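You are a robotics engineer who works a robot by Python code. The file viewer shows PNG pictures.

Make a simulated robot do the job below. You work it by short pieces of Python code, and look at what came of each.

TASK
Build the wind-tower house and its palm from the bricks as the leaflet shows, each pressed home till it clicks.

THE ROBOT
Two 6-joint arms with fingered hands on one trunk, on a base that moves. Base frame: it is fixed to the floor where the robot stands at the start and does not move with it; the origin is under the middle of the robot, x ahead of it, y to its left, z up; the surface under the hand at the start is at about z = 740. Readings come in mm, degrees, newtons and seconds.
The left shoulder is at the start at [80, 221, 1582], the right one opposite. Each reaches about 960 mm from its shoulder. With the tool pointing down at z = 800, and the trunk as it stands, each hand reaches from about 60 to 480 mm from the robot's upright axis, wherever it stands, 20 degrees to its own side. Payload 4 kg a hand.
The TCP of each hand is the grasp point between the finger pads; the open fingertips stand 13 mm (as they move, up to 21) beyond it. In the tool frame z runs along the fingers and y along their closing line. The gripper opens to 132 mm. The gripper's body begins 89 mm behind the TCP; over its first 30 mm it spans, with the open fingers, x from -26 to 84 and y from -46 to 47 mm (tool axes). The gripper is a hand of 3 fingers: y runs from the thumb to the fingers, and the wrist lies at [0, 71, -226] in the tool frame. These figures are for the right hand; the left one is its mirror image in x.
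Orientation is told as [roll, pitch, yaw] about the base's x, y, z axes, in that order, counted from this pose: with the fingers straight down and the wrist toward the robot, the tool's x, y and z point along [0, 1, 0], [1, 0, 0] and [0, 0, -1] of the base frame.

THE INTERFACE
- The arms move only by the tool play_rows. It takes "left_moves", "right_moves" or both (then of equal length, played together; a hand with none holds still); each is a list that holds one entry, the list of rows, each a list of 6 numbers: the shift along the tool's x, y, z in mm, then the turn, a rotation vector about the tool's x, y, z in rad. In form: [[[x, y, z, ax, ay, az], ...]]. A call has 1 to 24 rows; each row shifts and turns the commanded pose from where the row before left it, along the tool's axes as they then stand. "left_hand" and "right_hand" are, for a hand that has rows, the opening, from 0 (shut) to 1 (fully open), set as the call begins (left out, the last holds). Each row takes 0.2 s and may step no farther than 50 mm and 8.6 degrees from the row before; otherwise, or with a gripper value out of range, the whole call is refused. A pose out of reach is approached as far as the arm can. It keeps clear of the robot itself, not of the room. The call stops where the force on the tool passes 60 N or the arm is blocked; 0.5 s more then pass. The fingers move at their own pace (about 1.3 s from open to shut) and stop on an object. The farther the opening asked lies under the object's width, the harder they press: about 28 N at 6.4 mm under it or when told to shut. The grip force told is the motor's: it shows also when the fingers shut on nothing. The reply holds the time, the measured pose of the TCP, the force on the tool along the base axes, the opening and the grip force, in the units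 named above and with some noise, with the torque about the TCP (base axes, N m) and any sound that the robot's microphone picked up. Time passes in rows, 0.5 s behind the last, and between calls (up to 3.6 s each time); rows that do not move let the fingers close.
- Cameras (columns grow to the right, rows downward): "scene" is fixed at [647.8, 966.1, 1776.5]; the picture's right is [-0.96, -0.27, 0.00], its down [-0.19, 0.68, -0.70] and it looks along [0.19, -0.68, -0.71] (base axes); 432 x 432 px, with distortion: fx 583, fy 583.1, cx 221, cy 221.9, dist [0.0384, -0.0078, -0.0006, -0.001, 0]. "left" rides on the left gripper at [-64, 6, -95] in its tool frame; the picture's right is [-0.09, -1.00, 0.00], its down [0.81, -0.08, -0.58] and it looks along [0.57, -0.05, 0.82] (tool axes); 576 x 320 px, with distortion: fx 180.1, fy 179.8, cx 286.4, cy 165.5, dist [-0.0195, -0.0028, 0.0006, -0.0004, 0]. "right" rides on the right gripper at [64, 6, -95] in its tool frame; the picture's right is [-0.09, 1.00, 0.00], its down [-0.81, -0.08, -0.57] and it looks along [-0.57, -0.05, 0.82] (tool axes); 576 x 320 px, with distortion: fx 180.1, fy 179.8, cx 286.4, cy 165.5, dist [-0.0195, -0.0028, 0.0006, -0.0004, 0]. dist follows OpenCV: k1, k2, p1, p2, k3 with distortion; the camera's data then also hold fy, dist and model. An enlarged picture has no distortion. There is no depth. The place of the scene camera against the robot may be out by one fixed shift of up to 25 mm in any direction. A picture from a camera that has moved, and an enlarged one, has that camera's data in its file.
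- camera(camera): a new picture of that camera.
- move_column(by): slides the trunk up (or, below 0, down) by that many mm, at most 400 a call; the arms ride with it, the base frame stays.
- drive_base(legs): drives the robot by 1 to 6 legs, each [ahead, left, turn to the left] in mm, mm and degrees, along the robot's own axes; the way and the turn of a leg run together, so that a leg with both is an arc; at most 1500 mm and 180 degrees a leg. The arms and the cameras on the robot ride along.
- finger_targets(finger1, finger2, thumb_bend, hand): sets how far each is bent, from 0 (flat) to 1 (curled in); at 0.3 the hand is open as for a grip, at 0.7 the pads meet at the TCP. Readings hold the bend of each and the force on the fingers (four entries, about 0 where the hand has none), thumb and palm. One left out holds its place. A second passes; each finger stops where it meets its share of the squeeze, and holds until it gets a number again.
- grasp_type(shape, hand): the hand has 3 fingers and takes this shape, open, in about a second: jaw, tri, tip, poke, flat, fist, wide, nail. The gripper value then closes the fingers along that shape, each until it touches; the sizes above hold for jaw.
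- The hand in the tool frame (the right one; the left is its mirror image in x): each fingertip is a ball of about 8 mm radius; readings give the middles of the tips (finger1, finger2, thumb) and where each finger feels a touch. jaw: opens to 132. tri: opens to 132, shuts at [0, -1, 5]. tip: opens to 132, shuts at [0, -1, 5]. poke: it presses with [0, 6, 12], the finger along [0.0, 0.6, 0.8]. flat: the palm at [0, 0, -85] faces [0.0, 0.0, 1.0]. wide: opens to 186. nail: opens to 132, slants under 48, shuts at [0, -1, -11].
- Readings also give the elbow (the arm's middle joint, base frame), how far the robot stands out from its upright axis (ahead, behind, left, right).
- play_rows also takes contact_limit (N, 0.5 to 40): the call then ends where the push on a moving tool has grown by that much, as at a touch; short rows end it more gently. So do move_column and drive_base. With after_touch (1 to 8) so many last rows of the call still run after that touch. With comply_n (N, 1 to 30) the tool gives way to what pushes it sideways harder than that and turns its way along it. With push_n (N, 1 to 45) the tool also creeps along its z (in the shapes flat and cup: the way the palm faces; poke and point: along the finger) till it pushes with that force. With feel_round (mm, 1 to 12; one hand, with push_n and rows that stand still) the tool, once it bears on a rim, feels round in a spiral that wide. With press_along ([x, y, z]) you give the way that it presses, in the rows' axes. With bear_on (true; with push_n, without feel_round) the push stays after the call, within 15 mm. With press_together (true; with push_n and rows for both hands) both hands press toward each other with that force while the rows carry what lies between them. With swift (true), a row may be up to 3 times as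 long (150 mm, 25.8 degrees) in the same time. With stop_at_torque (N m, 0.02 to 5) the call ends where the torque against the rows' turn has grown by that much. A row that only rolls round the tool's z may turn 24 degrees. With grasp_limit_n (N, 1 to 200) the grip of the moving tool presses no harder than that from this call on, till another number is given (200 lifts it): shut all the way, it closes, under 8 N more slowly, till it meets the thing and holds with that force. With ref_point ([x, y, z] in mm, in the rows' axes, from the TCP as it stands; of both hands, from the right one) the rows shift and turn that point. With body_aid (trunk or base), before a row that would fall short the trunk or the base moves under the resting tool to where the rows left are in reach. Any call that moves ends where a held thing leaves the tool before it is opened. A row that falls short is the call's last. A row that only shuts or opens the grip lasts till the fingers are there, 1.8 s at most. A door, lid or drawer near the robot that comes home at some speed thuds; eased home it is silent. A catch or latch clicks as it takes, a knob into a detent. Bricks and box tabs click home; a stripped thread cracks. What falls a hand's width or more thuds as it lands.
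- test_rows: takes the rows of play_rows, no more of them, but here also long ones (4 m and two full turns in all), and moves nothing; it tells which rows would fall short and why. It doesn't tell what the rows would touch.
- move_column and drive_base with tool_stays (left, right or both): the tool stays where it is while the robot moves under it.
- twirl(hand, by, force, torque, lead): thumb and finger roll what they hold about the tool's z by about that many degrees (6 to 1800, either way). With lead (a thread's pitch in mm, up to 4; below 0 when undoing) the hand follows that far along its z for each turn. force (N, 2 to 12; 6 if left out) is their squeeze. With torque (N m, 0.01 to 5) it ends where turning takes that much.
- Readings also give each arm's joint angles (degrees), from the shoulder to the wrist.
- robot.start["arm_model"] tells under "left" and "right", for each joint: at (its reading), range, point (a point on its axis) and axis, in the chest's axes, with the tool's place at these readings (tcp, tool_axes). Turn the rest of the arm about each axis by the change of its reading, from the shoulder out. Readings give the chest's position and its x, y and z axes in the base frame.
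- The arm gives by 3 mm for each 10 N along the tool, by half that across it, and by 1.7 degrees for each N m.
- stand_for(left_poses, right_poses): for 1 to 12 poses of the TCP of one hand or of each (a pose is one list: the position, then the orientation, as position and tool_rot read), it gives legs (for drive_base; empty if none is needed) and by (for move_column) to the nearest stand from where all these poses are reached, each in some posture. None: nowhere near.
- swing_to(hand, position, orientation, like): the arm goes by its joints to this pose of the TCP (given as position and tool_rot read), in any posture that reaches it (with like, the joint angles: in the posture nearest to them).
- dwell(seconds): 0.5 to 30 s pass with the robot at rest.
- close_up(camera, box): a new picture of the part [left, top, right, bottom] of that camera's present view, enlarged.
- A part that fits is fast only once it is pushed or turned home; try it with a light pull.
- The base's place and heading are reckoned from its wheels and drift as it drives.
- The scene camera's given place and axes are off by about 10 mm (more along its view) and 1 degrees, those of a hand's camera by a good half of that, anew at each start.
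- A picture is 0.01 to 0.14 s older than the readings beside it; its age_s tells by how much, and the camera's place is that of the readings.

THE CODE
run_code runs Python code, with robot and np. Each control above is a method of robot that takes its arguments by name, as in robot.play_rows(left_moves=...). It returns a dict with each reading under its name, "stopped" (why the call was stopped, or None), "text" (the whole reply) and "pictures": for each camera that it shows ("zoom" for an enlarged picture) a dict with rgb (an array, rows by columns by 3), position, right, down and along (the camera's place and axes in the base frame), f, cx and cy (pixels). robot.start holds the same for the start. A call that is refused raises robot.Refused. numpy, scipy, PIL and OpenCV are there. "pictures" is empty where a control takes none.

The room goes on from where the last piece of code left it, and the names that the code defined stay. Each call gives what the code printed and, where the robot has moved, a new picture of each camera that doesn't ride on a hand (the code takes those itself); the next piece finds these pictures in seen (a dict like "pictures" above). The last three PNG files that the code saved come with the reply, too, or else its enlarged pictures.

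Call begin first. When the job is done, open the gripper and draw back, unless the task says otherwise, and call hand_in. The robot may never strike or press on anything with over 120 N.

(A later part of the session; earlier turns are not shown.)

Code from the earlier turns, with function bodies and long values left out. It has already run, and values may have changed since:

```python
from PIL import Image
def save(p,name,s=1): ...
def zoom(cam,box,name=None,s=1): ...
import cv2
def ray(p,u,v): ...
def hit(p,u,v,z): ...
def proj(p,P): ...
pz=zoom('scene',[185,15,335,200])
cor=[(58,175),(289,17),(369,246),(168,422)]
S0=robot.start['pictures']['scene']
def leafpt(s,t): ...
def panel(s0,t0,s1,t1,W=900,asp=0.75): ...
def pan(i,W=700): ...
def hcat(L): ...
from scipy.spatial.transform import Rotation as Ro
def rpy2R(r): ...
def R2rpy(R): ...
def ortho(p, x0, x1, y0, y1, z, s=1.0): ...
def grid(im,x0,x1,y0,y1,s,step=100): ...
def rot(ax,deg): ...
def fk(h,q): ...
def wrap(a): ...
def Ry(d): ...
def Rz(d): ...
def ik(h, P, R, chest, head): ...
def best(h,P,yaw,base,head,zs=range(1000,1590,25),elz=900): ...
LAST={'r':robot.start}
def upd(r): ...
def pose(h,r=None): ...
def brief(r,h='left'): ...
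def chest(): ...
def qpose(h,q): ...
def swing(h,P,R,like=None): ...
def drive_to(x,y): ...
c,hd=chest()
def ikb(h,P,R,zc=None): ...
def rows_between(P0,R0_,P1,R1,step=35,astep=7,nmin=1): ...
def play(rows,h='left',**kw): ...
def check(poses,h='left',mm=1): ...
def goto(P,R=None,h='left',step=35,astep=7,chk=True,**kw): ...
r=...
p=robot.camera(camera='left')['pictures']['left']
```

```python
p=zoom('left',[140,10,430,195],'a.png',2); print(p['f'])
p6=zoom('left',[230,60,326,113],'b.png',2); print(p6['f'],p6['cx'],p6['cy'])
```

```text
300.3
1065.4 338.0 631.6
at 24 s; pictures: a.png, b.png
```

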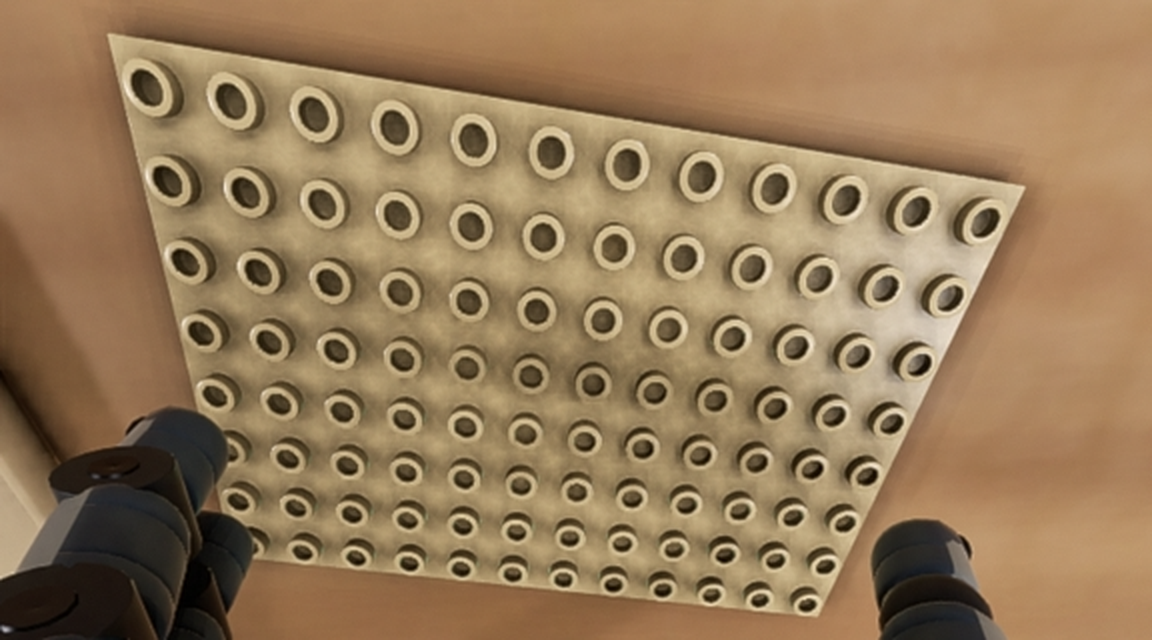

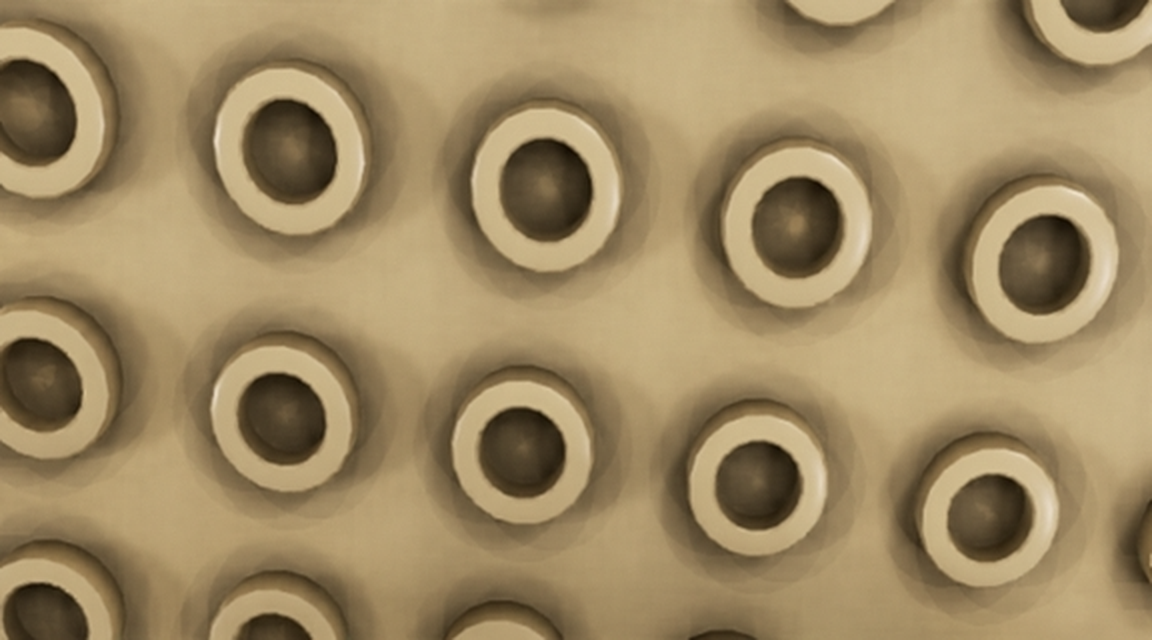

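```python
from scipy.optimize import least_squares
def T_of(P,R):
    T=np.eye(4); T[:3,:3]=R; T[:3,3]=P; return T
def orthon(M):
    U,_,Vt=np.linalg.svd(M); return U@Vt
def Tcam(p): return T_of(p['position'],orthon(np.array([p['right'],p['down'],p['along']]).T))
def T6(v): return T_of(v[:3],Ro.from_rotvec(np.radians(v[3:6])).as_matrix())
CAL={'d':np.zeros(6),'fs':1.0}
def corr(p):
    T=Tcam(p)@T6(CAL['d']); q=dict(p); q['position']=T[:3,3]; q['right'],q['down'],q['along']=T[:3,0],T[:3,1],T[:3,2]
    q['f']=p['f']*CAL['fs']
    if 'fy' in p: q['fy']=p['fy']*CAL['fs']
    q['raw']=p
    return q
def ringT(s=6,ri=2.9,ro=4.55,rm=5.4):
    k=int(np.ceil(rm*s)); y,x=np.mgrid[-k:k+1,-k:k+1]/s; r=np.hypot(x,y)
    sig=lambda t:1/(1+np.exp(-t/0.12))
    t=sig(r-ri)*sig(ro-r)+0.35*sig(r-ro); m=((r<rm)&(r>1.3)).astype(np.float32)
    return t.astype(np.float32),m
RT,RM=ringT()
def gray(p):
    if 'g' not in p: p['g']=np.asarray(p['rgb']).astype(np.float32).sum(2)/3
    return p['g']
def detect(p,Ps,search=3,Rp=np.eye(3),s=6):
    g=gray(p); k=RT.shape[0]//2+int(search*s); y,x=np.mgrid[-k:k+1,-k:k+1]/s
    off=x[...,None]*Rp[:,0]+y[...,None]*Rp[:,1]; out=[]
    for P in Ps:
        uv=proj(p,P)
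        if not(3<uv[0]<g.shape[1]-4 and 3<uv[1]<g.shape[0]-4) or (P-p['position'])@p['along']<10: out.append([np.nan,np.nan,0]); continue
        m=proj(p,P+off).astype(np.float32); pa=cv2.remap(g,m[...,0],m[...,1],cv2.INTER_CUBIC,borderMode=cv2.BORDER_REPLICATE)
        cc=np.nan_to_num(cv2.matchTemplate(pa,RT,cv2.TM_CCOEFF_NORMED,mask=RM),nan=0,posinf=0,neginf=0)
        i,j=np.unravel_index(cc.argmax(),cc.shape)
        if i in(0,cc.shape[0]-1) or j in(0,cc.shape[1]-1): out.append([np.nan,np.nan,0]); continue
        sp=lambda a,b,c:0.5*(a-c)/(a-2*b+c-1e-9)
        di=i+sp(*cc[i-1:i+2,j])-cc.shape[0]//2; dj=j+sp(*cc[i,j-1:j+2])-cc.shape[1]//2
        uv=proj(p,P+dj/s*Rp[:,0]+di/s*Rp[:,1]); out.append([uv[0],uv[1],cc[i,j]])
    return np.array(out)
cs=[hit(p,u/2,v/2,748) for u,v in [(150,85),(980,220),(805,601),(255,543)]]
print(np.round(cs,1),np.linalg.norm(cs[0]-cs[1]),np.linalg.norm(cs[1]-cs[2]),np.linalg.norm(cs[2]-cs[3]))
def look(Ps,cam='left',pad=8,minw=96):
    # enlarged picture around the world points Ps
    Pt,Rt=pose('left'); T=T_of(Pt,Rt)@MOUNT@T6(CAL['d'])
    q=dict(position=T[:3,3],right=T[:3,0],down=T[:3,1],along=T[:3,2],f=180.1,fy=179.8,cx=286.4,cy=165.5,dist=[-0.0195,-0.0028,0.0006,-0.0004,0])
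    uv=proj(q,np.array(Ps,float).reshape(-1,3)); a=np.maximum(uv.min(0)-pad,0); b=np.minimum(uv.max(0)+pad,[576,320])
    w=max(b[0]-a[0],(b[1]-a[1])*1.8,minw); hh=w/1.8; c=(a+b)/2
    c=np.clip(c,[w/2,hh/2],[576-w/2,320-hh/2])
    return zoom(cam,[int(round(c[0]-w/2)),int(round(c[1]-hh/2)),int(round(c[0]+w/2)),int(round(c[1]+hh/2))])
MOUNT=np.linalg.inv(T_of(*pose('left')))@Tcam(p); print(MOUNT.round(4))
views=[]
def addview():
    r=upd(robot.dwell(seconds=0.6)); pp=look(cs,pad=14); views.append((pose('left'),pp)); return pp
addview()
C0=np.mean(cs,0)
for (dx,dy,z,roll,pitch,yw) in [(-20,10,790,0,0,64.5),(10,0,830,0,0,64.5),(0,0,810,0,0,100),(0,0,800,0,0,130),(0,20,795,0,0,154.5),(0,-10,830,0,0,154.5),(0,0,815,0,-15,154.5),(0,0,815,15,0,130),(0,0,815,-15,0,100),(0,0,815,0,-18,64.5),(0,0,815,0,12,64.5),(0,0,800,0,0,30)]:
    r=goto([C0[0]+dx,C0[1]+dy,z],rpy2R([roll,pitch,yw])); addview(); brief(LAST['r'])
```

```text
[[ 776.  -126.3  748. ]
 [ 695.2 -278.3  748. ]
 [ 597.9 -227.2  748. ]
 [ 677.9  -75.6  748. ]] 172.14946372650093 109.94336564948537 171.356344189157
[[-9.44000e-02  8.13500e-01  5.73800e-01 -6.33998e+01]
 [-9.95500e-01 -7.86000e-02 -5.24000e-02  6.37060e+00]
 [ 2.50000e-03 -5.76200e-01  8.17300e-01 -9.46113e+01]
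 [ 0.00000e+00  0.00000e+00  0.00000e+00  1.00000e+00]]
pos [665.4, -165.1, 791.3] rot [0.0, 0.1, 64.4] F [-0.1, 0.6, -0.3] w 132.1 gf 0.0 q [23.5, -6.3, 0.0, 78.9, 42.2, -70.6, 85.8]
pos [697.6, -177.5, 829.9] rot [0.2, -0.1, 65.0] F [-0.5, -1.2, -0.7] w 132.1 gf 0.0 q [24.9, -3.3, 0.0, 82.7, 40.8, -76.3, 89.9]
pos [687.5, -177.4, 808.7] rot [-0.1, 0.1, 99.8] F [-0.4, 0.2, 0.2] w 132.1 gf 0.0 q [20.3, -9.5, 0.0, 85.3, 34.5, -49.0, 121.4]
Traceback (most recent call last):
  File "code20", line 56, in <module>
    r=goto([C0[0]+dx,C0[1]+dy,z],rpy2R([roll,pitch,yw])); addview(); brief(LAST['r'])
  File "code18", line 28, in goto
    if chk: check(poses,h)
            ~~~~~^^^^^^^^^
  File "code18", line 21, in check
    if m<mm or np.abs(q-qp).max()>45 or el[2]<860: raise RuntimeError('limit %s %s q %s from %s el %s'%(P.round(0),R2rpy(R).round(0),q.round(0),qp.round(0),el.round(0)))
                                                   ^^^^^^^^^^^^^^^^^^^^^^^^^^^^^^^^^^^^^^^^^^^^^^^^^^^^^^^^^^^^^^^^^^^^^^^^^^^^^^^^^^^^^^^^^^^^^^^^^^^^^^^^^^^^^^^^^^^^^^
RuntimeError: limit [ 687. -177.  800.] [  0.   0. 130.] q [ 14. -10.   0.  84.   6. -34. 172.] from [ 15. -10.   0.  84.  14. -35. 159.] el [ 417.  103. 1157.]
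at 30 s; pictures: scene, 066_zoom.png, 069_zoom.png, 072_zoom.png
```

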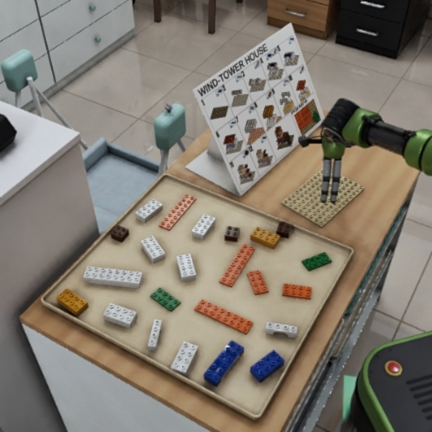

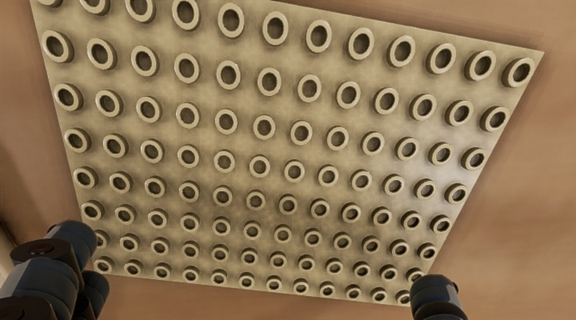

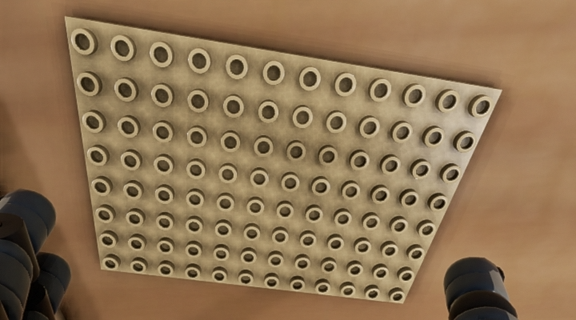

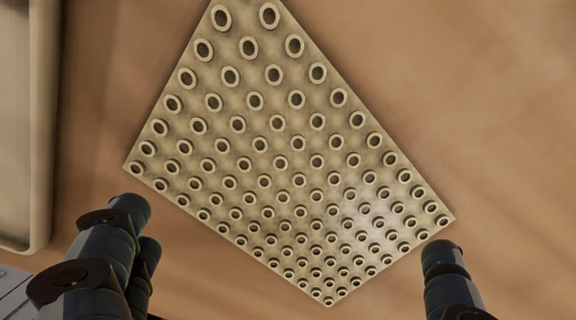

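```python
for (dx,dy,z,roll,pitch,yw) in [(0,0,815,-15,0,90),(0,0,815,0,-18,64.5),(0,0,815,0,12,64.5),(0,0,815,12,0,64.5),(0,0,800,0,0,30),(0,0,795,0,0,-25.5),(0,0,810,0,10,-25.5),(0,0,795,0,0,-70),(0,0,795,0,0,-115.5),(0,0,825,0,0,-115.5),(0,0,815,0,0,-160),(0,0,795,0,0,154.5),(0,0,825,0,-12,154.5)]:
    try:
        r=goto([C0[0]+dx,C0[1]+dy,z],rpy2R([roll,pitch,yw])); pp=addview(); brief(LAST['r'])
    except RuntimeError as e: print(e)
save(pp,'a.png')
print(len(views))
```

```text
pos [686.3, -176.4, 816.2] rot [-15.2, -0.2, 90.1] F [0.0, 0.6, 0.3] w 132.1 gf 0.1 q [13.8, -14.6, 0.0, 89.6, 28.9, -39.8, 113.1]
pos [686.7, -178.6, 814.5] rot [0.0, -17.7, 64.6] F [0.5, -0.3, 0.0] w 132.1 gf 0.0 q [12.3, -1.7, 0.0, 80.4, 21.9, -71.5, 105.3]
pos [686.2, -176.2, 814.1] rot [0.0, 11.9, 64.5] F [-0.2, 0.7, 0.4] w 132.1 gf 0.1 q [31.9, -3.6, 0.0, 76.9, 53.4, -78.8, 77.5]
pos [685.8, -177.0, 815.9] rot [11.9, -0.1, 64.4] F [-0.6, -0.1, -0.3] w 132.1 gf 0.0 q [25.1, 3.5, 0.0, 71.9, 41.5, -82.8, 94.1]
pos [687.2, -175.7, 799.2] rot [0.3, 0.0, 30.0] F [0.3, 1.1, -0.1] w 132.1 gf 0.0 q [23.3, 3.6, 0.0, 69.7, 35.8, -92.2, 60.8]
pos [687.8, -178.5, 796.7] rot [-0.4, 0.0, -25.4] F [1.0, -0.4, -0.7] w 132.1 gf 0.0 q [16.3, 11.4, 0.0, 59.3, 11.8, -108.9, 16.8]
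limit [ 687. -177.  810.] [ -0.  10. -25.] q [  17.   20.    0.   46.   13. -114.   16.] from [  17.   16.    0.   52.   13. -112.   17.] el [ 562.  -27. 1193.]
pos [686.1, -176.2, 794.3] rot [-0.1, 0.2, -69.9] F [0.8, 0.2, 0.0] w 132.1 gf 0.0 q [8.7, 11.1, 0.0, 59.2, -13.3, -108.1, -19.7]
pos [687.5, -177.1, 793.7] rot [0.4, 0.1, -115.8] F [-0.5, -0.1, -0.1] w 132.1 gf 0.1 q [2.7, 4.7, 0.0, 67.3, -34.0, -93.9, -55.2]
pos [687.1, -177.3, 825.8] rot [-0.1, -0.2, -115.3] F [0.4, 0.3, 0.1] w 132.1 gf 0.1 q [3.0, 3.1, 0.0, 75.1, -34.0, -99.1, -58.7]
pos [685.9, -175.1, 816.8] rot [-0.4, 0.0, -159.8] F [0.7, 0.0, -0.4] w 132.1 gf 0.1 q [1.4, -4.9, 0.0, 82.0, -41.2, -72.3, -91.4]
pos [686.9, -176.5, 795.0] rot [0.4, 0.3, 154.3] F [-0.1, -0.2, -0.1] w 132.1 gf 0.0 q [7.9, -10.1, 0.0, 83.1, -25.7, -38.3, -139.5]
pos [686.4, -178.7, 825.1] rot [-0.3, -12.1, 154.5] F [0.0, -0.4, -0.4] w 132.1 gf 0.0 q [11.0, -5.1, 0.0, 85.4, -12.5, -54.8, -153.0]
16
at 56 s; pictures: scene, a.png
```

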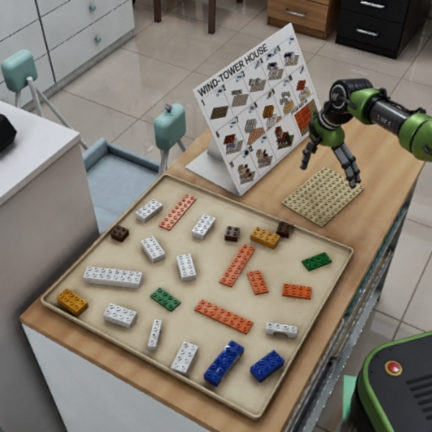

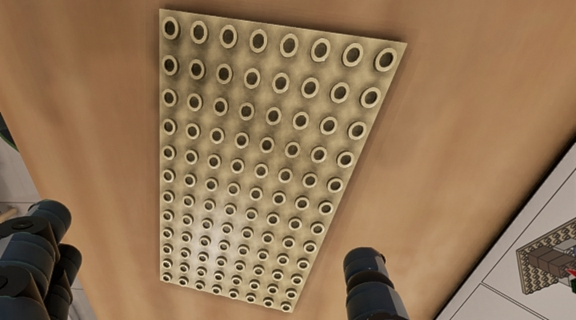

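```python
def studs(ni,nj,pitch=16.0):
    return np.array([[(a-(ni-1)/2)*pitch,(b-(nj-1)/2)*pitch,0] for a in range(ni) for b in range(nj)],float)
def X(T,P): return np.asarray(P,float)@T[:3,:3].T+T[:3,3]
def Tp(v): return T_of(v[:3],Rz(v[3])@(Ro.from_euler('xy',v[4:6],degrees=True).as_matrix() if len(v)>4 else np.eye(3)))
G=studs(12,8)
x=np.r_[np.zeros(6),C0[0],C0[1],745.0,-117.7,0,0,1.0,1.0]
def setx(x): CAL['d']=x[:6].copy(); CAL['fs']=x[13]
obs={}
def res(x,prior=True):
    setx(x); Pw=X(Tp(x[6:12]),G*x[12]); o=[]
    for k,(idx,uv) in obs.items():
        o.append((proj(corr(views[k][1]),Pw[idx])-uv).ravel())
    if prior: o.append(np.r_[x[:3]/5,x[3:6]/0.5,x[10:12]/0.1,(x[12]-1)/0.001,(x[13]-1)/0.002])
    return np.concatenate(o)
for it,ks in enumerate([[0],[0,1,2],[0,1,2,3,4,5,6,7,8]]+[list(range(k)) for k in range(10,17)]+[list(range(16))]):
    setx(x); Pw=X(Tp(x[6:12]),G*x[12])
    for k in ks:
        d=detect(corr(views[k][1]),Pw,search=5 if it<10 else 2); idx=np.where(d[:,2]>0.6)[0]; obs[k]=(idx,d[idx,:2])
    x=least_squares(res,x,loss='soft_l1',f_scale=0.5,x_scale=np.r_[np.ones(12),.01,.01]).x
    print(it,[len(v[0]) for v in obs.values()],x.round(3),np.median(np.abs(res(x,False))).round(3))
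setx(x); Pw=X(Tp(x[6:12]),G*x[12])
for k,(idx,uv) in obs.items():
    pc=corr(views[k][1]); e=np.array([hit(pc,u,v,x[8]) for u,v in uv])-Pw[idx]; print(k,np.median(e,0).round(2),e.std(0).round(2))
```

```text
0 [94] [-0.00000e+00  0.00000e+00  0.00000e+00  2.17000e-01  1.48000e-01
  9.60000e-02  6.86031e+02 -1.76747e+02  7.46626e+02 -1.17938e+02
 -7.00000e-03  5.00000e-03  1.00000e+00  1.00000e+00] 0.044
1 [94, 92, 96] [-9.44600e+00 -1.08600e+00 -6.64190e+01  3.73000e-01  5.89000e-01
 -4.02000e-01  7.27316e+02 -1.83163e+02  8.03599e+02 -1.17289e+02
  1.43000e-01 -1.00000e-03  9.72000e-01  1.00600e+00] 0.234
2 [94, 91, 96, 77, 0, 87, 76, 61, 0] [-9.21100e+00  5.17700e+00 -6.88270e+01  2.97000e-01  2.98000e-01
 -8.86000e-01  7.23826e+02 -1.81115e+02  8.09851e+02 -1.17068e+02
  1.66000e-01  5.04000e-01  9.62000e-01  1.01300e+00] 0.402
3 [94, 91, 96, 77, 6, 87, 88, 67, 57, 63] [-9.10700e+00  4.11900e+00 -6.99540e+01  7.90000e-02  3.67000e-01
 -8.43000e-01  7.25009e+02 -1.81758e+02  8.10827e+02 -1.16996e+02
  4.20000e-02  3.60000e-02  9.61000e-01  1.00800e+00] 0.809
4 [94, 91, 96, 77, 10, 87, 88, 68, 30, 63, 45] [-9.22500e+00  3.49500e+00 -6.98850e+01  6.40000e-02  4.24000e-01
 -7.70000e-01  7.25399e+02 -1.81986e+02  8.10821e+02 -1.17029e+02
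  1.80000e-02 -3.00000e-02  9.57000e-01  1.01200e+00] 0.741
5 [94, 91, 96, 77, 10, 87, 88, 67, 16, 63, 45, 40] [-9.66900e+00  4.03800e+00 -7.04030e+01  1.96000e-01  4.37000e-01
 -9.59000e-01  7.25497e+02 -1.81406e+02  8.10674e+02 -1.16855e+02
  2.76000e-01  9.00000e-02  9.62000e-01  1.01200e+00] 0.697
6 [94, 91, 96, 77, 10, 87, 88, 68, 13, 63, 45, 40, 40] [-9.69400e+00  3.93500e+00 -7.03860e+01  2.19000e-01  5.22000e-01
 -6.41000e-01  7.25372e+02 -1.81820e+02  8.10469e+02 -1.17084e+02
  3.47000e-01 -7.90000e-02  9.61000e-01  1.01400e+00] 0.689
7 [94, 91, 96, 77, 9, 87, 88, 68, 14, 63, 45, 40, 40, 48] [-9.58200e+00  3.94100e+00 -7.01290e+01  2.55000e-01  5.48000e-01
 -5.81000e-01  7.25233e+02 -1.82019e+02  8.10349e+02 -1.17122e+02
  3.13000e-01 -1.26000e-01  9.60000e-01  1.01500e+00] 0.722
8 [94, 91, 96, 77, 7, 87, 88, 68, 15, 63, 45, 40, 40, 48, 55] [-9.68800e+00  4.59800e+00 -7.07820e+01  4.24000e-01  5.54000e-01
 -6.01000e-01  7.25494e+02 -1.81952e+02  8.10289e+02 -1.17097e+02
  4.87000e-01 -1.43000e-01  9.70000e-01  1.00800e+00] 0.765
9 [94, 91, 96, 77, 6, 87, 88, 67, 18, 63, 45, 40, 40, 48, 55, 66] [-9.80900e+00  7.34300e+00 -7.38660e+01  5.36000e-01  6.02000e-01
 -3.65000e-01  7.25481e+02 -1.82104e+02  8.14204e+02 -1.17264e+02
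  3.86000e-01 -3.44000e-01  9.75000e-01  1.00200e+00] 0.747
10 [94, 91, 96, 77, 0, 23, 51, 22, 0, 61, 0, 34, 40, 0, 24, 34] [-1.05000e+01  9.81100e+00 -7.68520e+01  6.95000e-01  7.28000e-01
 -3.68000e-01  7.25667e+02 -1.81742e+02  8.17575e+02 -1.17201e+02
  5.00000e-01 -2.15000e-01  9.79000e-01  1.00000e+00] 0.525
0 [-0.16  0.13 -0.01] [0.15 0.13 0.36]
1 [ 0.02 -0.23 -0.  ] [0.17 0.14 0.38]
2 [ 0.08 -0.35  0.  ] [0.14 0.14 0.37]
3 [0.1  0.43 0.1 ] [0.23 0.23 0.33]
Traceback (most recent call last):
  File "code22", line 24, in <module>
    pc=corr(views[k][1]); e=np.array([hit(pc,u,v,x[8]) for u,v in uv])-Pw[idx]; print(k,np.median(e,0).round(2),e.std(0).round(2))
                            ~~~~~~~~~~~~~~~~~~~~~~~~~~~~~~~~~~~~~~~~~~^~~~~~~~
ValueError: operands could not be broadcast together with shapes (0,) (0,3)
at 56 s; pictures: none, as the robot has not moved
```

```python
from scipy import ndimage as ndi
def coarse(p,M,T0,rxy=12,ryaw=4,s=4,dyaw=1.0):
    # shift and turn (in the plane of T0) that best lays model studs M (all z=0) on ring responses
    Rt,Rm=ringT(s); ext=np.abs(M[:,:2]).max(0)+rxy+10+np.abs(M[:,:2]).max()*np.radians(min(ryaw,60))
    kx,ky=(ext*s).astype(int); y,x=np.mgrid[-ky:ky+1,-kx:kx+1]/s
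    Pw=X(T0,np.stack([x,y,np.zeros_like(x)],-1)); m=proj(p,Pw).astype(np.float32)
    m[((Pw-p['position'])@p['along'])<10]=-100
    im=cv2.remap(gray(p),m[...,0],m[...,1],cv2.INTER_LINEAR,borderValue=100)+np.random.randn(*x.shape).astype(np.float32)*1.0
    cc=np.clip(np.nan_to_num(cv2.matchTemplate(im,Rt,cv2.TM_CCOEFF_NORMED,mask=Rm)),0,1); k=Rt.shape[0]//2
    cc=np.pad(cc,k); cc=cv2.GaussianBlur(ndi.maximum_filter(cc**2,int(s*1.2)),(0,0),s*0.4)
    r=int(rxy*s); best=(-1,)
    for a in np.arange(-ryaw,ryaw+1e-6,dyaw):
        Q=np.round((M@Rz(a).T)[:,:2]*s).astype(int)+[kx,ky]; acc=np.zeros((2*r+1,2*r+1),np.float32)
        for u,v in Q: acc+=cc[v-r:v+r+1,u-r:u+r+1]
        i,j=np.unravel_index(acc.argmax(),acc.shape)
        if acc[i,j]>best[0]: best=(acc[i,j],(j-r)/s,(i-r)/s,a)
    return T0@T_of([best[1],best[2],0],Rz(best[3])),best[0]/len(M)
def refine(p,M,T0,free=(0,1,5),search=2.5,thr=0.55,its=2):
    T=T0.copy(); free=list(free)
    for it in range(its):
        d=detect(p,X(T,M),search,T[:3,:3]); idx=np.where(d[:,2]>thr)[0]
        if len(idx)<2: return T,dict(n=len(idx),rms=9,idx=idx,d=d,uv=d[idx,:2],p=p,M=M[idx])
        def f(v):
            w=np.zeros(6); w[free]=v; return (proj(p,X(T@T6(w),M[idx]))-d[idx,:2]).ravel()
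        s=least_squares(f,np.zeros(len(free)),loss='soft_l1',f_scale=0.3); w=np.zeros(6); w[free]=s.x; T=T@T6(w)
    return T,dict(n=len(idx),rms=float(np.sqrt(np.mean(s.fun**2))),idx=idx,d=d,uv=d[idx,:2],p=p,M=M[idx])
CAL['d']=np.zeros(6); CAL['fs']=1.0
T0=Tp([686,-176.7,746.6,-117.9]); PN=[]
for k,(ps_,pp) in enumerate(views):
    pc=corr(pp); T,sc=coarse(pc,G,T0,20,3); T,inf=refine(pc,G,T,range(6),3,0.6,3)
    PN.append((np.linalg.inv(Tcam(pp))@T,inf))
    print(k,round(sc,2),inf['n'],round(inf['rms'],3),T[:3,3].round(2),Ro.from_matrix(T[:3,:3]).as_euler('xyz',degrees=True).round(2))
```

```text
0 0.72 94 0.067 [ 685.69 -176.13  746.94] [  -0.28    0.16 -117.95]
1 0.71 91 0.085 [ 686.02 -177.12  746.54] [-3.3000e-01  7.0000e-02 -1.1799e+02]
2 0.74 96 0.051 [ 685.36 -176.48  746.44] [  -0.18    0.2  -117.91]
3 0.69 95 0.051 [ 683.21 -179.05  745.73] [-3.1000e-01 -1.0000e-02 -1.1797e+02]
4 0.7 95 0.044 [ 685.   -177.83  745.83] [-4.6000e-01 -1.0000e-02 -1.1783e+02]
5 0.63 92 0.072 [ 686.66 -174.48  747.82] [-3.1000e-01  6.0000e-02 -1.1788e+02]
6 0.71 92 0.06 [ 685.01 -176.47  746.4 ] [-1.7000e-01  1.1000e-01 -1.1799e+02]
7 0.66 96 0.063 [ 685.33 -174.41  747.61] [-1.9000e-01  9.0000e-02 -1.1802e+02]
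8 0.5 94 0.06 [ 688.36 -174.51  748.53] [  -0.18    0.26 -117.97]
9 0.63 94 0.056 [ 696.17 -176.67  747.68] [   0.15    0.27 -117.99]
10 0.68 93 0.049 [ 697.8  -181.27  747.25] [ 2.7000e-01  1.0000e-02 -1.1795e+02]
11 0.64 94 0.064 [ 695.63 -185.77  747.52] [   0.27   -0.23 -117.84]
12 0.71 96 0.05 [ 695.41 -187.16  747.16] [   0.33   -0.13 -117.92]
13 0.71 95 0.052 [ 690.33 -188.25  746.46] [   0.17   -0.24 -117.93]
14 0.71 96 0.06 [ 685.74 -185.4   746.69] [  -0.13   -0.32 -117.95]
15 0.62 96 0.056 [ 684.51 -186.49  747.76] [  -0.32   -0.41 -117.9 ]
at 56 s; pictures: none, as the robot has not moved
```

```python
def res2(x,pr=False):
    o=[]
    for k,(Tcp,inf) in enumerate(PN):
        A=Tcp.copy(); A[:3,3]*=x[12]
        E=Tcam(views[k][1])@T6(x[:6])@A; Tq=Tp(x[6:12])
        e=np.r_[E[:3,3]-Tq[:3,3],np.degrees(Ro.from_matrix(E[:3,:3]@Tq[:3,:3].T).as_rotvec())]
        if pr: print(k,e.round(2))
        o.append(e/np.array([.3,.3,.3,.05,.05,.05]))
    return np.concatenate(o)
x=np.r_[np.zeros(6),690,-181,747,-117.9,0,0,1.0]
s=least_squares(res2,x); x=s.x; np.set_printoptions(suppress=True,linewidth=160); print(x.round(3)); res2(x,True)
print(np.sqrt(np.diag(np.linalg.inv(s.jac.T@s.jac))).round(3))
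Ms=[np.linalg.inv(T_of(*a))@Tcam(b) for a,b in views]
print(np.std([m[:3,3] for m in Ms],0),np.mean([m[:3,3] for m in Ms],0))
MOUNT=T_of(np.mean([m[:3,3] for m in Ms],0),orthon(np.mean([m[:3,:3] for m in Ms],0)))
print((MOUNT@T6(x[:6])).round(4))
```

```text
[   2.328   -1.967   -4.905    0.253    0.33    -0.129  690.521 -181.049  752.419 -117.65     0.001   -0.03     0.982]
0 [-0.13 -0.27 -0.17  0.03 -0.01 -0.  ]
1 [-0.06 -0.85 -0.61 -0.03  0.08 -0.04]
2 [-0.02 -0.75 -0.17  0.02 -0.12  0.03]
3 [-0.33  0.59 -1.17  0.04 -0.03 -0.02]
4 [-0.21  0.56  0.54 -0.    0.13  0.05]
5 [ 0.54  0.22  0.03 -0.08 -0.01 -0.03]
6 [-0.3   0.3  -0.01 -0.04 -0.02  0.01]
7 [ 0.37  1.13 -0.61 -0.02 -0.08 -0.04]
8 [-1.12 -0.43  1.4   0.02  0.04 -0.03]
9 [ 0.43 -0.36  0.53  0.03 -0.   -0.05]
10 [ 0.15  0.08 -0.01 -0.02  0.05 -0.  ]
11 [ 0.24  0.61  0.22 -0.04  0.03  0.11]
12 [-0.07 -0.68  0.48  0.03 -0.07  0.02]
13 [-0.01  0.11 -0.36  0.05 -0.12  0.02]
14 [ 0.4   0.56 -0.56 -0.03 -0.02 -0.  ]
15 [ 0.12 -0.81  0.47  0.03  0.16 -0.02]
[0.138 0.328 0.786 0.013 0.053 0.075 0.082 0.083 0.642 0.091 0.013 0.013 0.005]
[0.84600728 1.00836309 0.79832392] [-63.82904584   5.70791525 -94.37113377]
[[ -0.0979   0.8167   0.5686 -68.4567]
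 [ -0.9952  -0.0785  -0.0587   3.8006]
 [ -0.0033  -0.5716   0.8205 -97.2519]
 [  0.       0.       0.       1.    ]]
at 56 s; pictures: none, as the robot has not moved
```

```python
for m,(a,b) in zip(Ms,views): print(m[:3,3].round(2),np.degrees(Ro.from_matrix(MOUNT[:3,:3].T@m[:3,:3]).as_rotvec()).round(2),(a[1]@(m[:3,3]-MOUNT[:3,3])).round(2),R2rpy(a[1]).round(0))
def res3(x,pr=False,mode=0,fix=None):
    o=[]
    for k,(Tcp,inf) in enumerate(PN):
        A=Tcp.copy(); A[:3,3]*=(x[12] if fix is None else fix)
        E=(T_of(*views[k][0])@MOUNT if mode==0 else Tcam(views[k][1]))@T6(x[:6])@A; Tq=Tp(x[6:12])
        e=np.r_[E[:3,3]-Tq[:3,3],np.degrees(Ro.from_matrix(E[:3,:3]@Tq[:3,:3].T).as_rotvec())]
        if pr: print(k,e.round(2))
        o.append(e/np.array([.3,.3,.3,.05,.05,.05]))
    return np.concatenate(o)
for mode in [0,1]:
  for fix in [None,1.0]:
    s=least_squares(res3,x,kwargs=dict(mode=mode,fix=fix)); print(mode,fix,s.cost,s.x.round(3))
s=least_squares(res3,x,kwargs=dict(mode=0,fix=None)); res3(s.x,True);
```

```text
[-63.36   6.46 -94.61] [-0.07 -0.06 -0.16] [-0.1   0.88  0.24] [-0.  0. 64.]
[-65.03   4.82 -93.81] [-0.08 -0.   -0.06] [ 0.7  -1.32 -0.56] [-0.  0. 64.]
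[-64.76   4.92 -93.42] [ 0.17  0.03 -0.01] [ 0.51 -1.11 -0.96] [ 0. -0. 65.]
[-63.66   6.12 -94.5 ] [0.15 0.01 0.05] [-0.24  0.38  0.13] [ -0.   0. 100.]
[-64.41   5.71 -94.39] [-0.05  0.12 -0.26] [0.56 0.   0.18] [-15.  -0.  90.]
[-63.93   7.31 -93.82] [ 0.05 -0.03  0.02] [ 0.82  1.48 -0.04] [  0. -18.  65.]
[-64.27   6.81 -94.84] [0.02 0.06 0.04] [0.91 0.87 0.23] [ 0. 12. 65.]
[-65.49   7.41 -93.91] [ 0.09 -0.03  0.1 ] [ 2.12  0.87 -0.79] [12. -0. 64.]
[-64.61   5.59 -96.54] [-0.02  0.13  0.1 ] [ 0.3  -0.75  2.16] [ 0.  0. 30.]
[-62.71   6.66 -95.06] [ 0.   -0.    0.05] [1.34 0.61 0.69] [ -0.   0. -25.]
[-62.88   5.47 -94.31] [-0.01 -0.07 -0.05] [ 0.81  0.55 -0.06] [ -0.   0. -70.]
[-63.62   4.48 -95.35] [ 0.07 -0.01 -0.14] [0.71 1.02 0.99] [   0.    0. -116.]
[-62.38   5.85 -94.47] [-0.09  0.04 -0.  ] [ 1.26 -0.75  0.1 ] [  -0.   -0. -115.]
[-63.24   5.32 -93.16] [-0.08  0.04  0.17] [ 0.57 -0.41 -1.21] [  -0.    0. -160.]
[-63.38   4.58 -93.77] [ 0.03 -0.03  0.11] [ 0.82 -0.9  -0.59] [  0.   0. 154.]
[-63.53   3.83 -93.96] [-0.18 -0.19  0.01] [ 1.45 -1.02 -0.8 ] [ -0. -12. 154.]
0 None 135.09276469705142 [   2.604   -1.511   -7.673    0.251    0.233   -0.008  689.692 -181.117  751.509 -117.806   -0.021   -0.01     1.004]
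0 1.0 135.32240726483002 [   2.595   -1.511   -7.242    0.251    0.233   -0.008  689.679 -181.101  751.719 -117.806   -0.021   -0.01     0.982]
1 None 103.7671435401218 [   2.328   -1.967   -4.905    0.253    0.33    -0.129  690.521 -181.049  752.419 -117.65     0.001   -0.03     0.982]
1 1.0 109.7998498114726 [   2.371   -1.968   -7.111    0.253    0.33    -0.129  690.588 -181.131  751.337 -117.649    0.001   -0.03     0.982]
0 [ 0.76 -1.31 -0.31 -0.14 -0.04 -0.1 ]
1 [ 0.43  0.12  0.28 -0.11  0.01 -0.09]
2 [-0.65  0.74  0.53  0.08  0.02  0.01]
3 [ 0.07  0.06 -1.17  0.02  0.12  0.02]
4 [-0.14  0.81  0.05  0.05  0.06 -0.22]
5 [ 0.1  -1.3  -0.08 -0.08  0.06  0.03]
6 [-0.55 -0.26 -0.39  0.01 -0.07  0.  ]
7 [-1.3   0.35  0.18  0.01 -0.02  0.06]
8 [-0.38  0.73 -0.6   0.08 -0.12 -0.03]
9 [ 0.08 -0.69  0.1  -0.01 -0.05  0.  ]
10 [ 0.42 -0.21  0.35  0.01  0.08 -0.  ]
11 [ 0.89 -0.54 -0.38 -0.02 -0.08  0.  ]
12 [-0.46 -0.07 -0.12  0.    0.02 -0.  ]
13 [0.17 0.28 0.58 0.03 0.03 0.14]
14 [ 0.38  1.08  0.36 -0.07  0.02  0.11]
15 [ 0.19  0.22  0.62  0.12 -0.04  0.05]
at 56 s; pictures: none, as the robot has not moved
```

```python
def res4(x):
    return np.r_[res3(x,mode=0,fix=1.0),res3(x,mode=1,fix=1.0)]
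s=least_squares(res4,x); x=s.x; print(x.round(3))
CAL['d']=x[:6].copy(); CAL['fs']=1.0
TC=MOUNT@T6(CAL['d']); print(TC.round(4))   # camera in tool
PL=Tp(np.r_[x[6:10]])   # plate frame (middle, stud tops)
r=goto([687,-177,800],154.5)
r=goto([687,-177,800],-170)
def vis_plate(M=None,T0=None,free=range(6)):
    M=G if M is None else M
    pp=look(X(PL,M),pad=14); pc=corr(pp)
    T,inf=refine(pc,M,PL,free,3.5,0.6,3)
    Ttool=Tcam(pc)@np.linalg.inv(TC)
    return np.linalg.inv(T)@Ttool,inf
def show(A): return np.r_[A[:3,3],R2rpy(A[:3,:3])].round(2)
A0,inf=vis_plate(); Tr0=T_of(*pose('left'))
cum=np.zeros(3)
for mv in [[0,0,0],[0,0,0],[0.5,0,0],[0.5,0,0],[0,0.5,0],[0,0.5,0],[-1,-1,0],[0,0,10],[0,0,10],[0,0,-20],[10,0,0],[-10,0,0],[0,0,0]]:
    r=play([mv+[0,0,0]]); cum+=mv
    A,inf=vis_plate(); D=np.linalg.inv(A0)@A; Dr=np.linalg.inv(Tr0)@T_of(*pose('left'))
    print(cum,'seen',D[:3,3].round(2),np.degrees(Ro.from_matrix(D[:3,:3]).as_rotvec()).round(2),'read',Dr[:3,3].round(2),r['time_s'])
Image.new('RGB',(8,8)).save('a.png')
```

```text
[   2.483   -1.738   -7.179    0.252    0.282   -0.068  690.134 -181.116  751.53  -117.728   -0.01    -0.02     0.982]
[[ -0.0966   0.8168   0.5687 -69.587 ]
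 [ -0.9953  -0.0774  -0.0578   3.7501]
 [ -0.0032  -0.5717   0.8205 -99.2428]
 [  0.       0.       0.       1.    ]]
[0. 0. 0.] seen [-0.    0.06 -0.06] [-0.   -0.02 -0.01] read [ 0.  -0.  -0.1] 58.9
[0. 0. 0.] seen [0.17 0.01 0.01] [-0.01 -0.03  0.03] read [ 0.21 -0.06  0.  ] 59.2
[0.5 0.  0. ] seen [ 1.07  1.05 -0.54] [-0.01 -0.01  0.04] read [0.52 0.5  0.1 ] 60.0
[1. 0. 0.] seen [0.76 0.9  0.01] [-0.02  0.01  0.04] read [ 0.6 -0.5  0. ] 60.3
[1.  0.5 0. ] seen [0.66 0.91 0.07] [-0.03 -0.01  0.04] read [ 0.5  -0.52  0.  ] 60.6
[1. 1. 0.] seen [0.63 0.93 0.07] [-0.03 -0.01  0.05] read [ 0.48 -0.42  0.  ] 60.9
[0. 0. 0.] seen [-0.43  0.16 -0.47] [-0.02 -0.02  0.05] read [-0.38 -1.29 -0.5 ] 61.5
[ 0.  0. 10.] seen [0.51 0.05 9.49] [-0.08 -0.05  0.04] read [ 0.59 -0.07 10.6 ] 62.1
[ 0.  0. 20.] seen [ 0.24  1.35 20.41] [-0.01 -0.06  0.07] read [-0.27  0.   20.8 ] 62.7
[0. 0. 0.] seen [-0.01  0.8   0.09] [-0.   -0.    0.06] read [0.87 0.26 0.8 ] 63.5
[10.  0.  0.] seen [10.14  1.2  -0.67] [-0.   -0.02  0.06] read [9.71 1.34 0.93] 64.2
[0. 0. 0.] seen [-0.41  0.85 -0.69] [-0.02  0.01  0.04] read [ 0.14 -0.79 -0.2 ] 64.9
[0. 0. 0.] seen [-0.38  0.79 -0.57] [-0.02 -0.    0.04] read [ 0.26 -0.87 -0.1 ] 65.1
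at 65 s; pictures: scene, a.png
```

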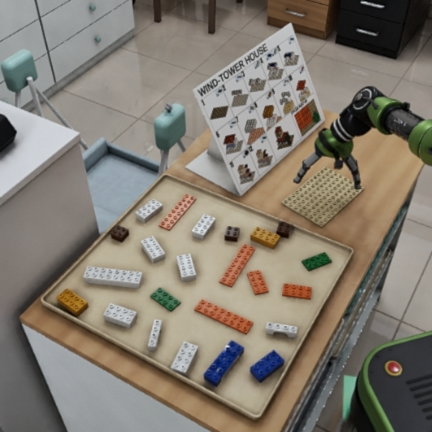

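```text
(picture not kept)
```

```python
r=goto([640,-150,860],-170)
r=goto([640,-150,860],-195)
Z6=[[0,0,0,0,0,0]]
ims=[]
for shp,ops in [('jaw',[0.75,0.5,0.35,0.24,0.12,0]),('tri',[0.5,0.24,0]),('tip',[0.5,0.24,0]),('nail',[0.5,0.36,0.24,0]),('wide',[1,0.8,0.69,0.5])]:
    r=upd(robot.grasp_type(shape=shp,hand='left'))
    for o in ops:
        r=play(Z6*5,hand=o); print(shp,o,r['left_grip_width'],r['left_fingertips'],r['left_bend'])
        if o in(0.24,0.69):
            uv=proj(S0,pose('left')[0]+[0,0,25]); ims.append(np.asarray(zoom('scene',[int(uv[0]-40),int(uv[1]-40),int(uv[0]+40),int(uv[1]+40)])['rgb']))
Image.fromarray(np.vstack([np.hstack(ims[:3]),np.hstack(ims[3:]+[ims[0]*0])]).astype(np.uint8)).save('a.png')
r=upd(robot.grasp_type(shape='jaw',hand='left'))
```

```text
jaw 0.75 99.0 [[-11.6, 57.2, 4.9], [12.1, 57.4, 4.9], [-0.6, -58.3, 4.2]] [0.4, 0.4, 0.4]
jaw 0.5 65.0 [[-12.1, 41.4, 5.9], [11.8, 41.8, 4.5], [-0.2, -41.9, 4.0]] [0.5, 0.5, 0.5]
jaw 0.35 45.7 [[-12.2, 31.5, 5.1], [11.2, 30.6, 5.5], [-0.5, -31.4, 3.1]] [0.56, 0.56, 0.56]
jaw 0.24 31.6 [[-11.9, 24.5, 4.6], [12.7, 24.2, 4.9], [0.5, -26.0, 4.5]] [0.6, 0.6, 0.61]
jaw 0.12 15.3 [[-12.1, 16.3, 4.0], [12.3, 15.5, 5.3], [-0.5, -17.2, 3.8]] [0.66, 0.66, 0.65]
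jaw 0 0.1 [[-11.9, 0.9, 2.3], [11.7, 0.7, 3.4], [0.4, 0.8, -0.2]] [0.73, 0.73, 0.74]
tri 0.5 65.2 [[-11.4, 40.6, 4.6], [12.1, 41.4, 5.2], [0.1, -42.1, 4.0]] [0.5, 0.5, 0.5]
tri 0.24 31.6 [[-12.2, 23.6, 5.0], [11.5, 23.4, 4.8], [-0.4, -23.7, 3.9]] [0.6, 0.6, 0.6]
tri 0 0.0 [[-12.9, -0.4, 2.7], [11.6, 0.5, 2.5], [-0.1, -1.4, 1.1]] [0.74, 0.74, 0.76]
tip 0.5 65.5 [[-12.4, 40.8, 5.1], [11.8, 41.7, 5.8], [0.2, -41.7, 3.7]] [0.5, 0.5, 0.5]
tip 0.24 31.4 [[-11.7, 23.8, 6.0], [12.7, 23.9, 5.0], [-0.1, -25.4, 4.1]] [0.61, 0.61, 0.6]
tip 0 0.0 [[-11.6, 0.4, 3.0], [11.7, 0.3, 2.6], [-0.2, -0.5, -0.3]] [0.73, 0.73, 0.75]
nail 0.5 65.7 [[-11.9, 40.1, 0.9], [11.3, 39.5, 1.4], [0.4, -41.1, 0.1]] [0.51, 0.51, 0.48]
nail 0.36 46.7 [[-11.2, 30.5, -10.4], [11.2, 31.0, -10.8], [-0.3, -31.9, -12.6]] [0.59, 0.59, 0.48]
nail 0.24 31.4 [[-12.5, 24.4, -10.4], [12.4, 24.4, -9.8], [-0.2, -24.6, -12.4]] [0.65, 0.65, 0.48]
nail 0 0.1 [[-11.5, 1.8, -11.5], [11.9, 2.0, -11.9], [-0.2, -3.2, -13.6]] [0.77, 0.77, 0.62]
wide 1 183.8 [[-10.9, 100.7, -10.9], [12.3, 99.8, -11.0], [0.2, -102.9, -14.6]] [0.04, 0.04, 0.14]
wide 0.8 147.6 [[-11.6, 82.8, -0.1], [12.3, 82.2, 0.1], [-0.2, -83.9, -0.7]] [0.22, 0.22, 0.3]
wide 0.69 128.4 [[-11.3, 71.8, 5.6], [11.8, 72.4, 5.3], [0.3, -73.3, 3.2]] [0.31, 0.31, 0.31]
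wide 0.5 91.5 [[-11.2, 53.6, 5.1], [11.7, 53.5, 4.9], [-0.4, -54.9, 3.3]] [0.42, 0.42, 0.42]
at 114 s; pictures: scene, a.png
```

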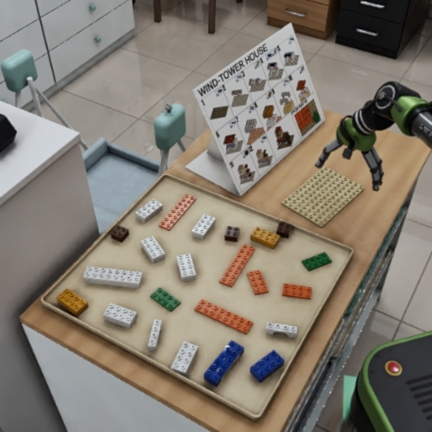

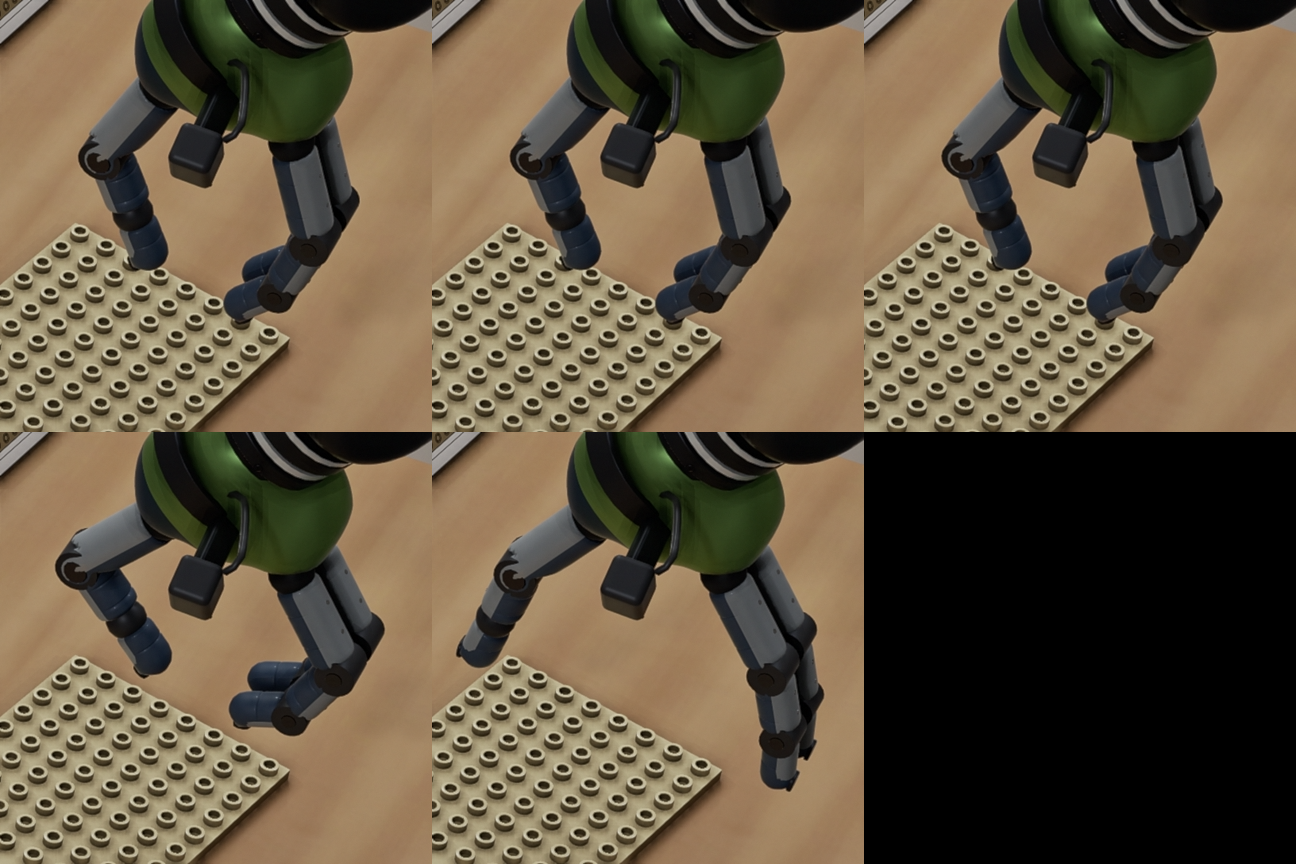

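```python
e=(BR_:=hit(pz,*cor[2],741))-(BL_:=hit(pz,*cor[3],741)); e/=np.linalg.norm(e)
tops=[]
for cpx,B in [(cor[0],BL_),(cor[1],BR_)]:
    o,d=ray(pz,*cpx); t=((B-o)@e)/(d@e); tops.append(o+t*d)
print(BL_.round(),BR_.round(),np.round(tops),np.linalg.norm(tops[0]-BL_))
r=goto([740,0,880],-150); brief(r)
uv=proj(S0,PL[:3,3]); psz=zoom('scene',[int(uv[0]-45),int(uv[1]-45),int(uv[0]+45),int(uv[1]+45)],'a.png',2)
T,sc=coarse(psz,G,PL,25,3); T,inf=refine(psz,G,T,(0,1,5),2,0.5); print(sc,inf['n'],inf['rms'],T[:3,3]-PL[:3,3],Ro.from_matrix(T[:3,:3]).as_euler('xyz',degrees=True))
SOFF=PL[:3,3]-T[:3,3]
```

```text
[ 906. -122.  741.] [ 741. -513.  741.] [[1043. -180.  999.]
 [ 879. -572. 1005.]] 298.4143875166191
pos [739.8, -1.3, 880.5] rot [0.1, -0.5, -150.3] F [0.5, 1.1, 0.6] w 129.7 gf 0.0 q [33.3, -17.3, 0.0, 104.3, -34.7, -66.0, -116.4]
0.51092845 77 0.49162007370680105 [5.56882645 2.87258113 0.        ] [   0.            0.         -116.60184972]
at 116 s; pictures: scene, a.png
```

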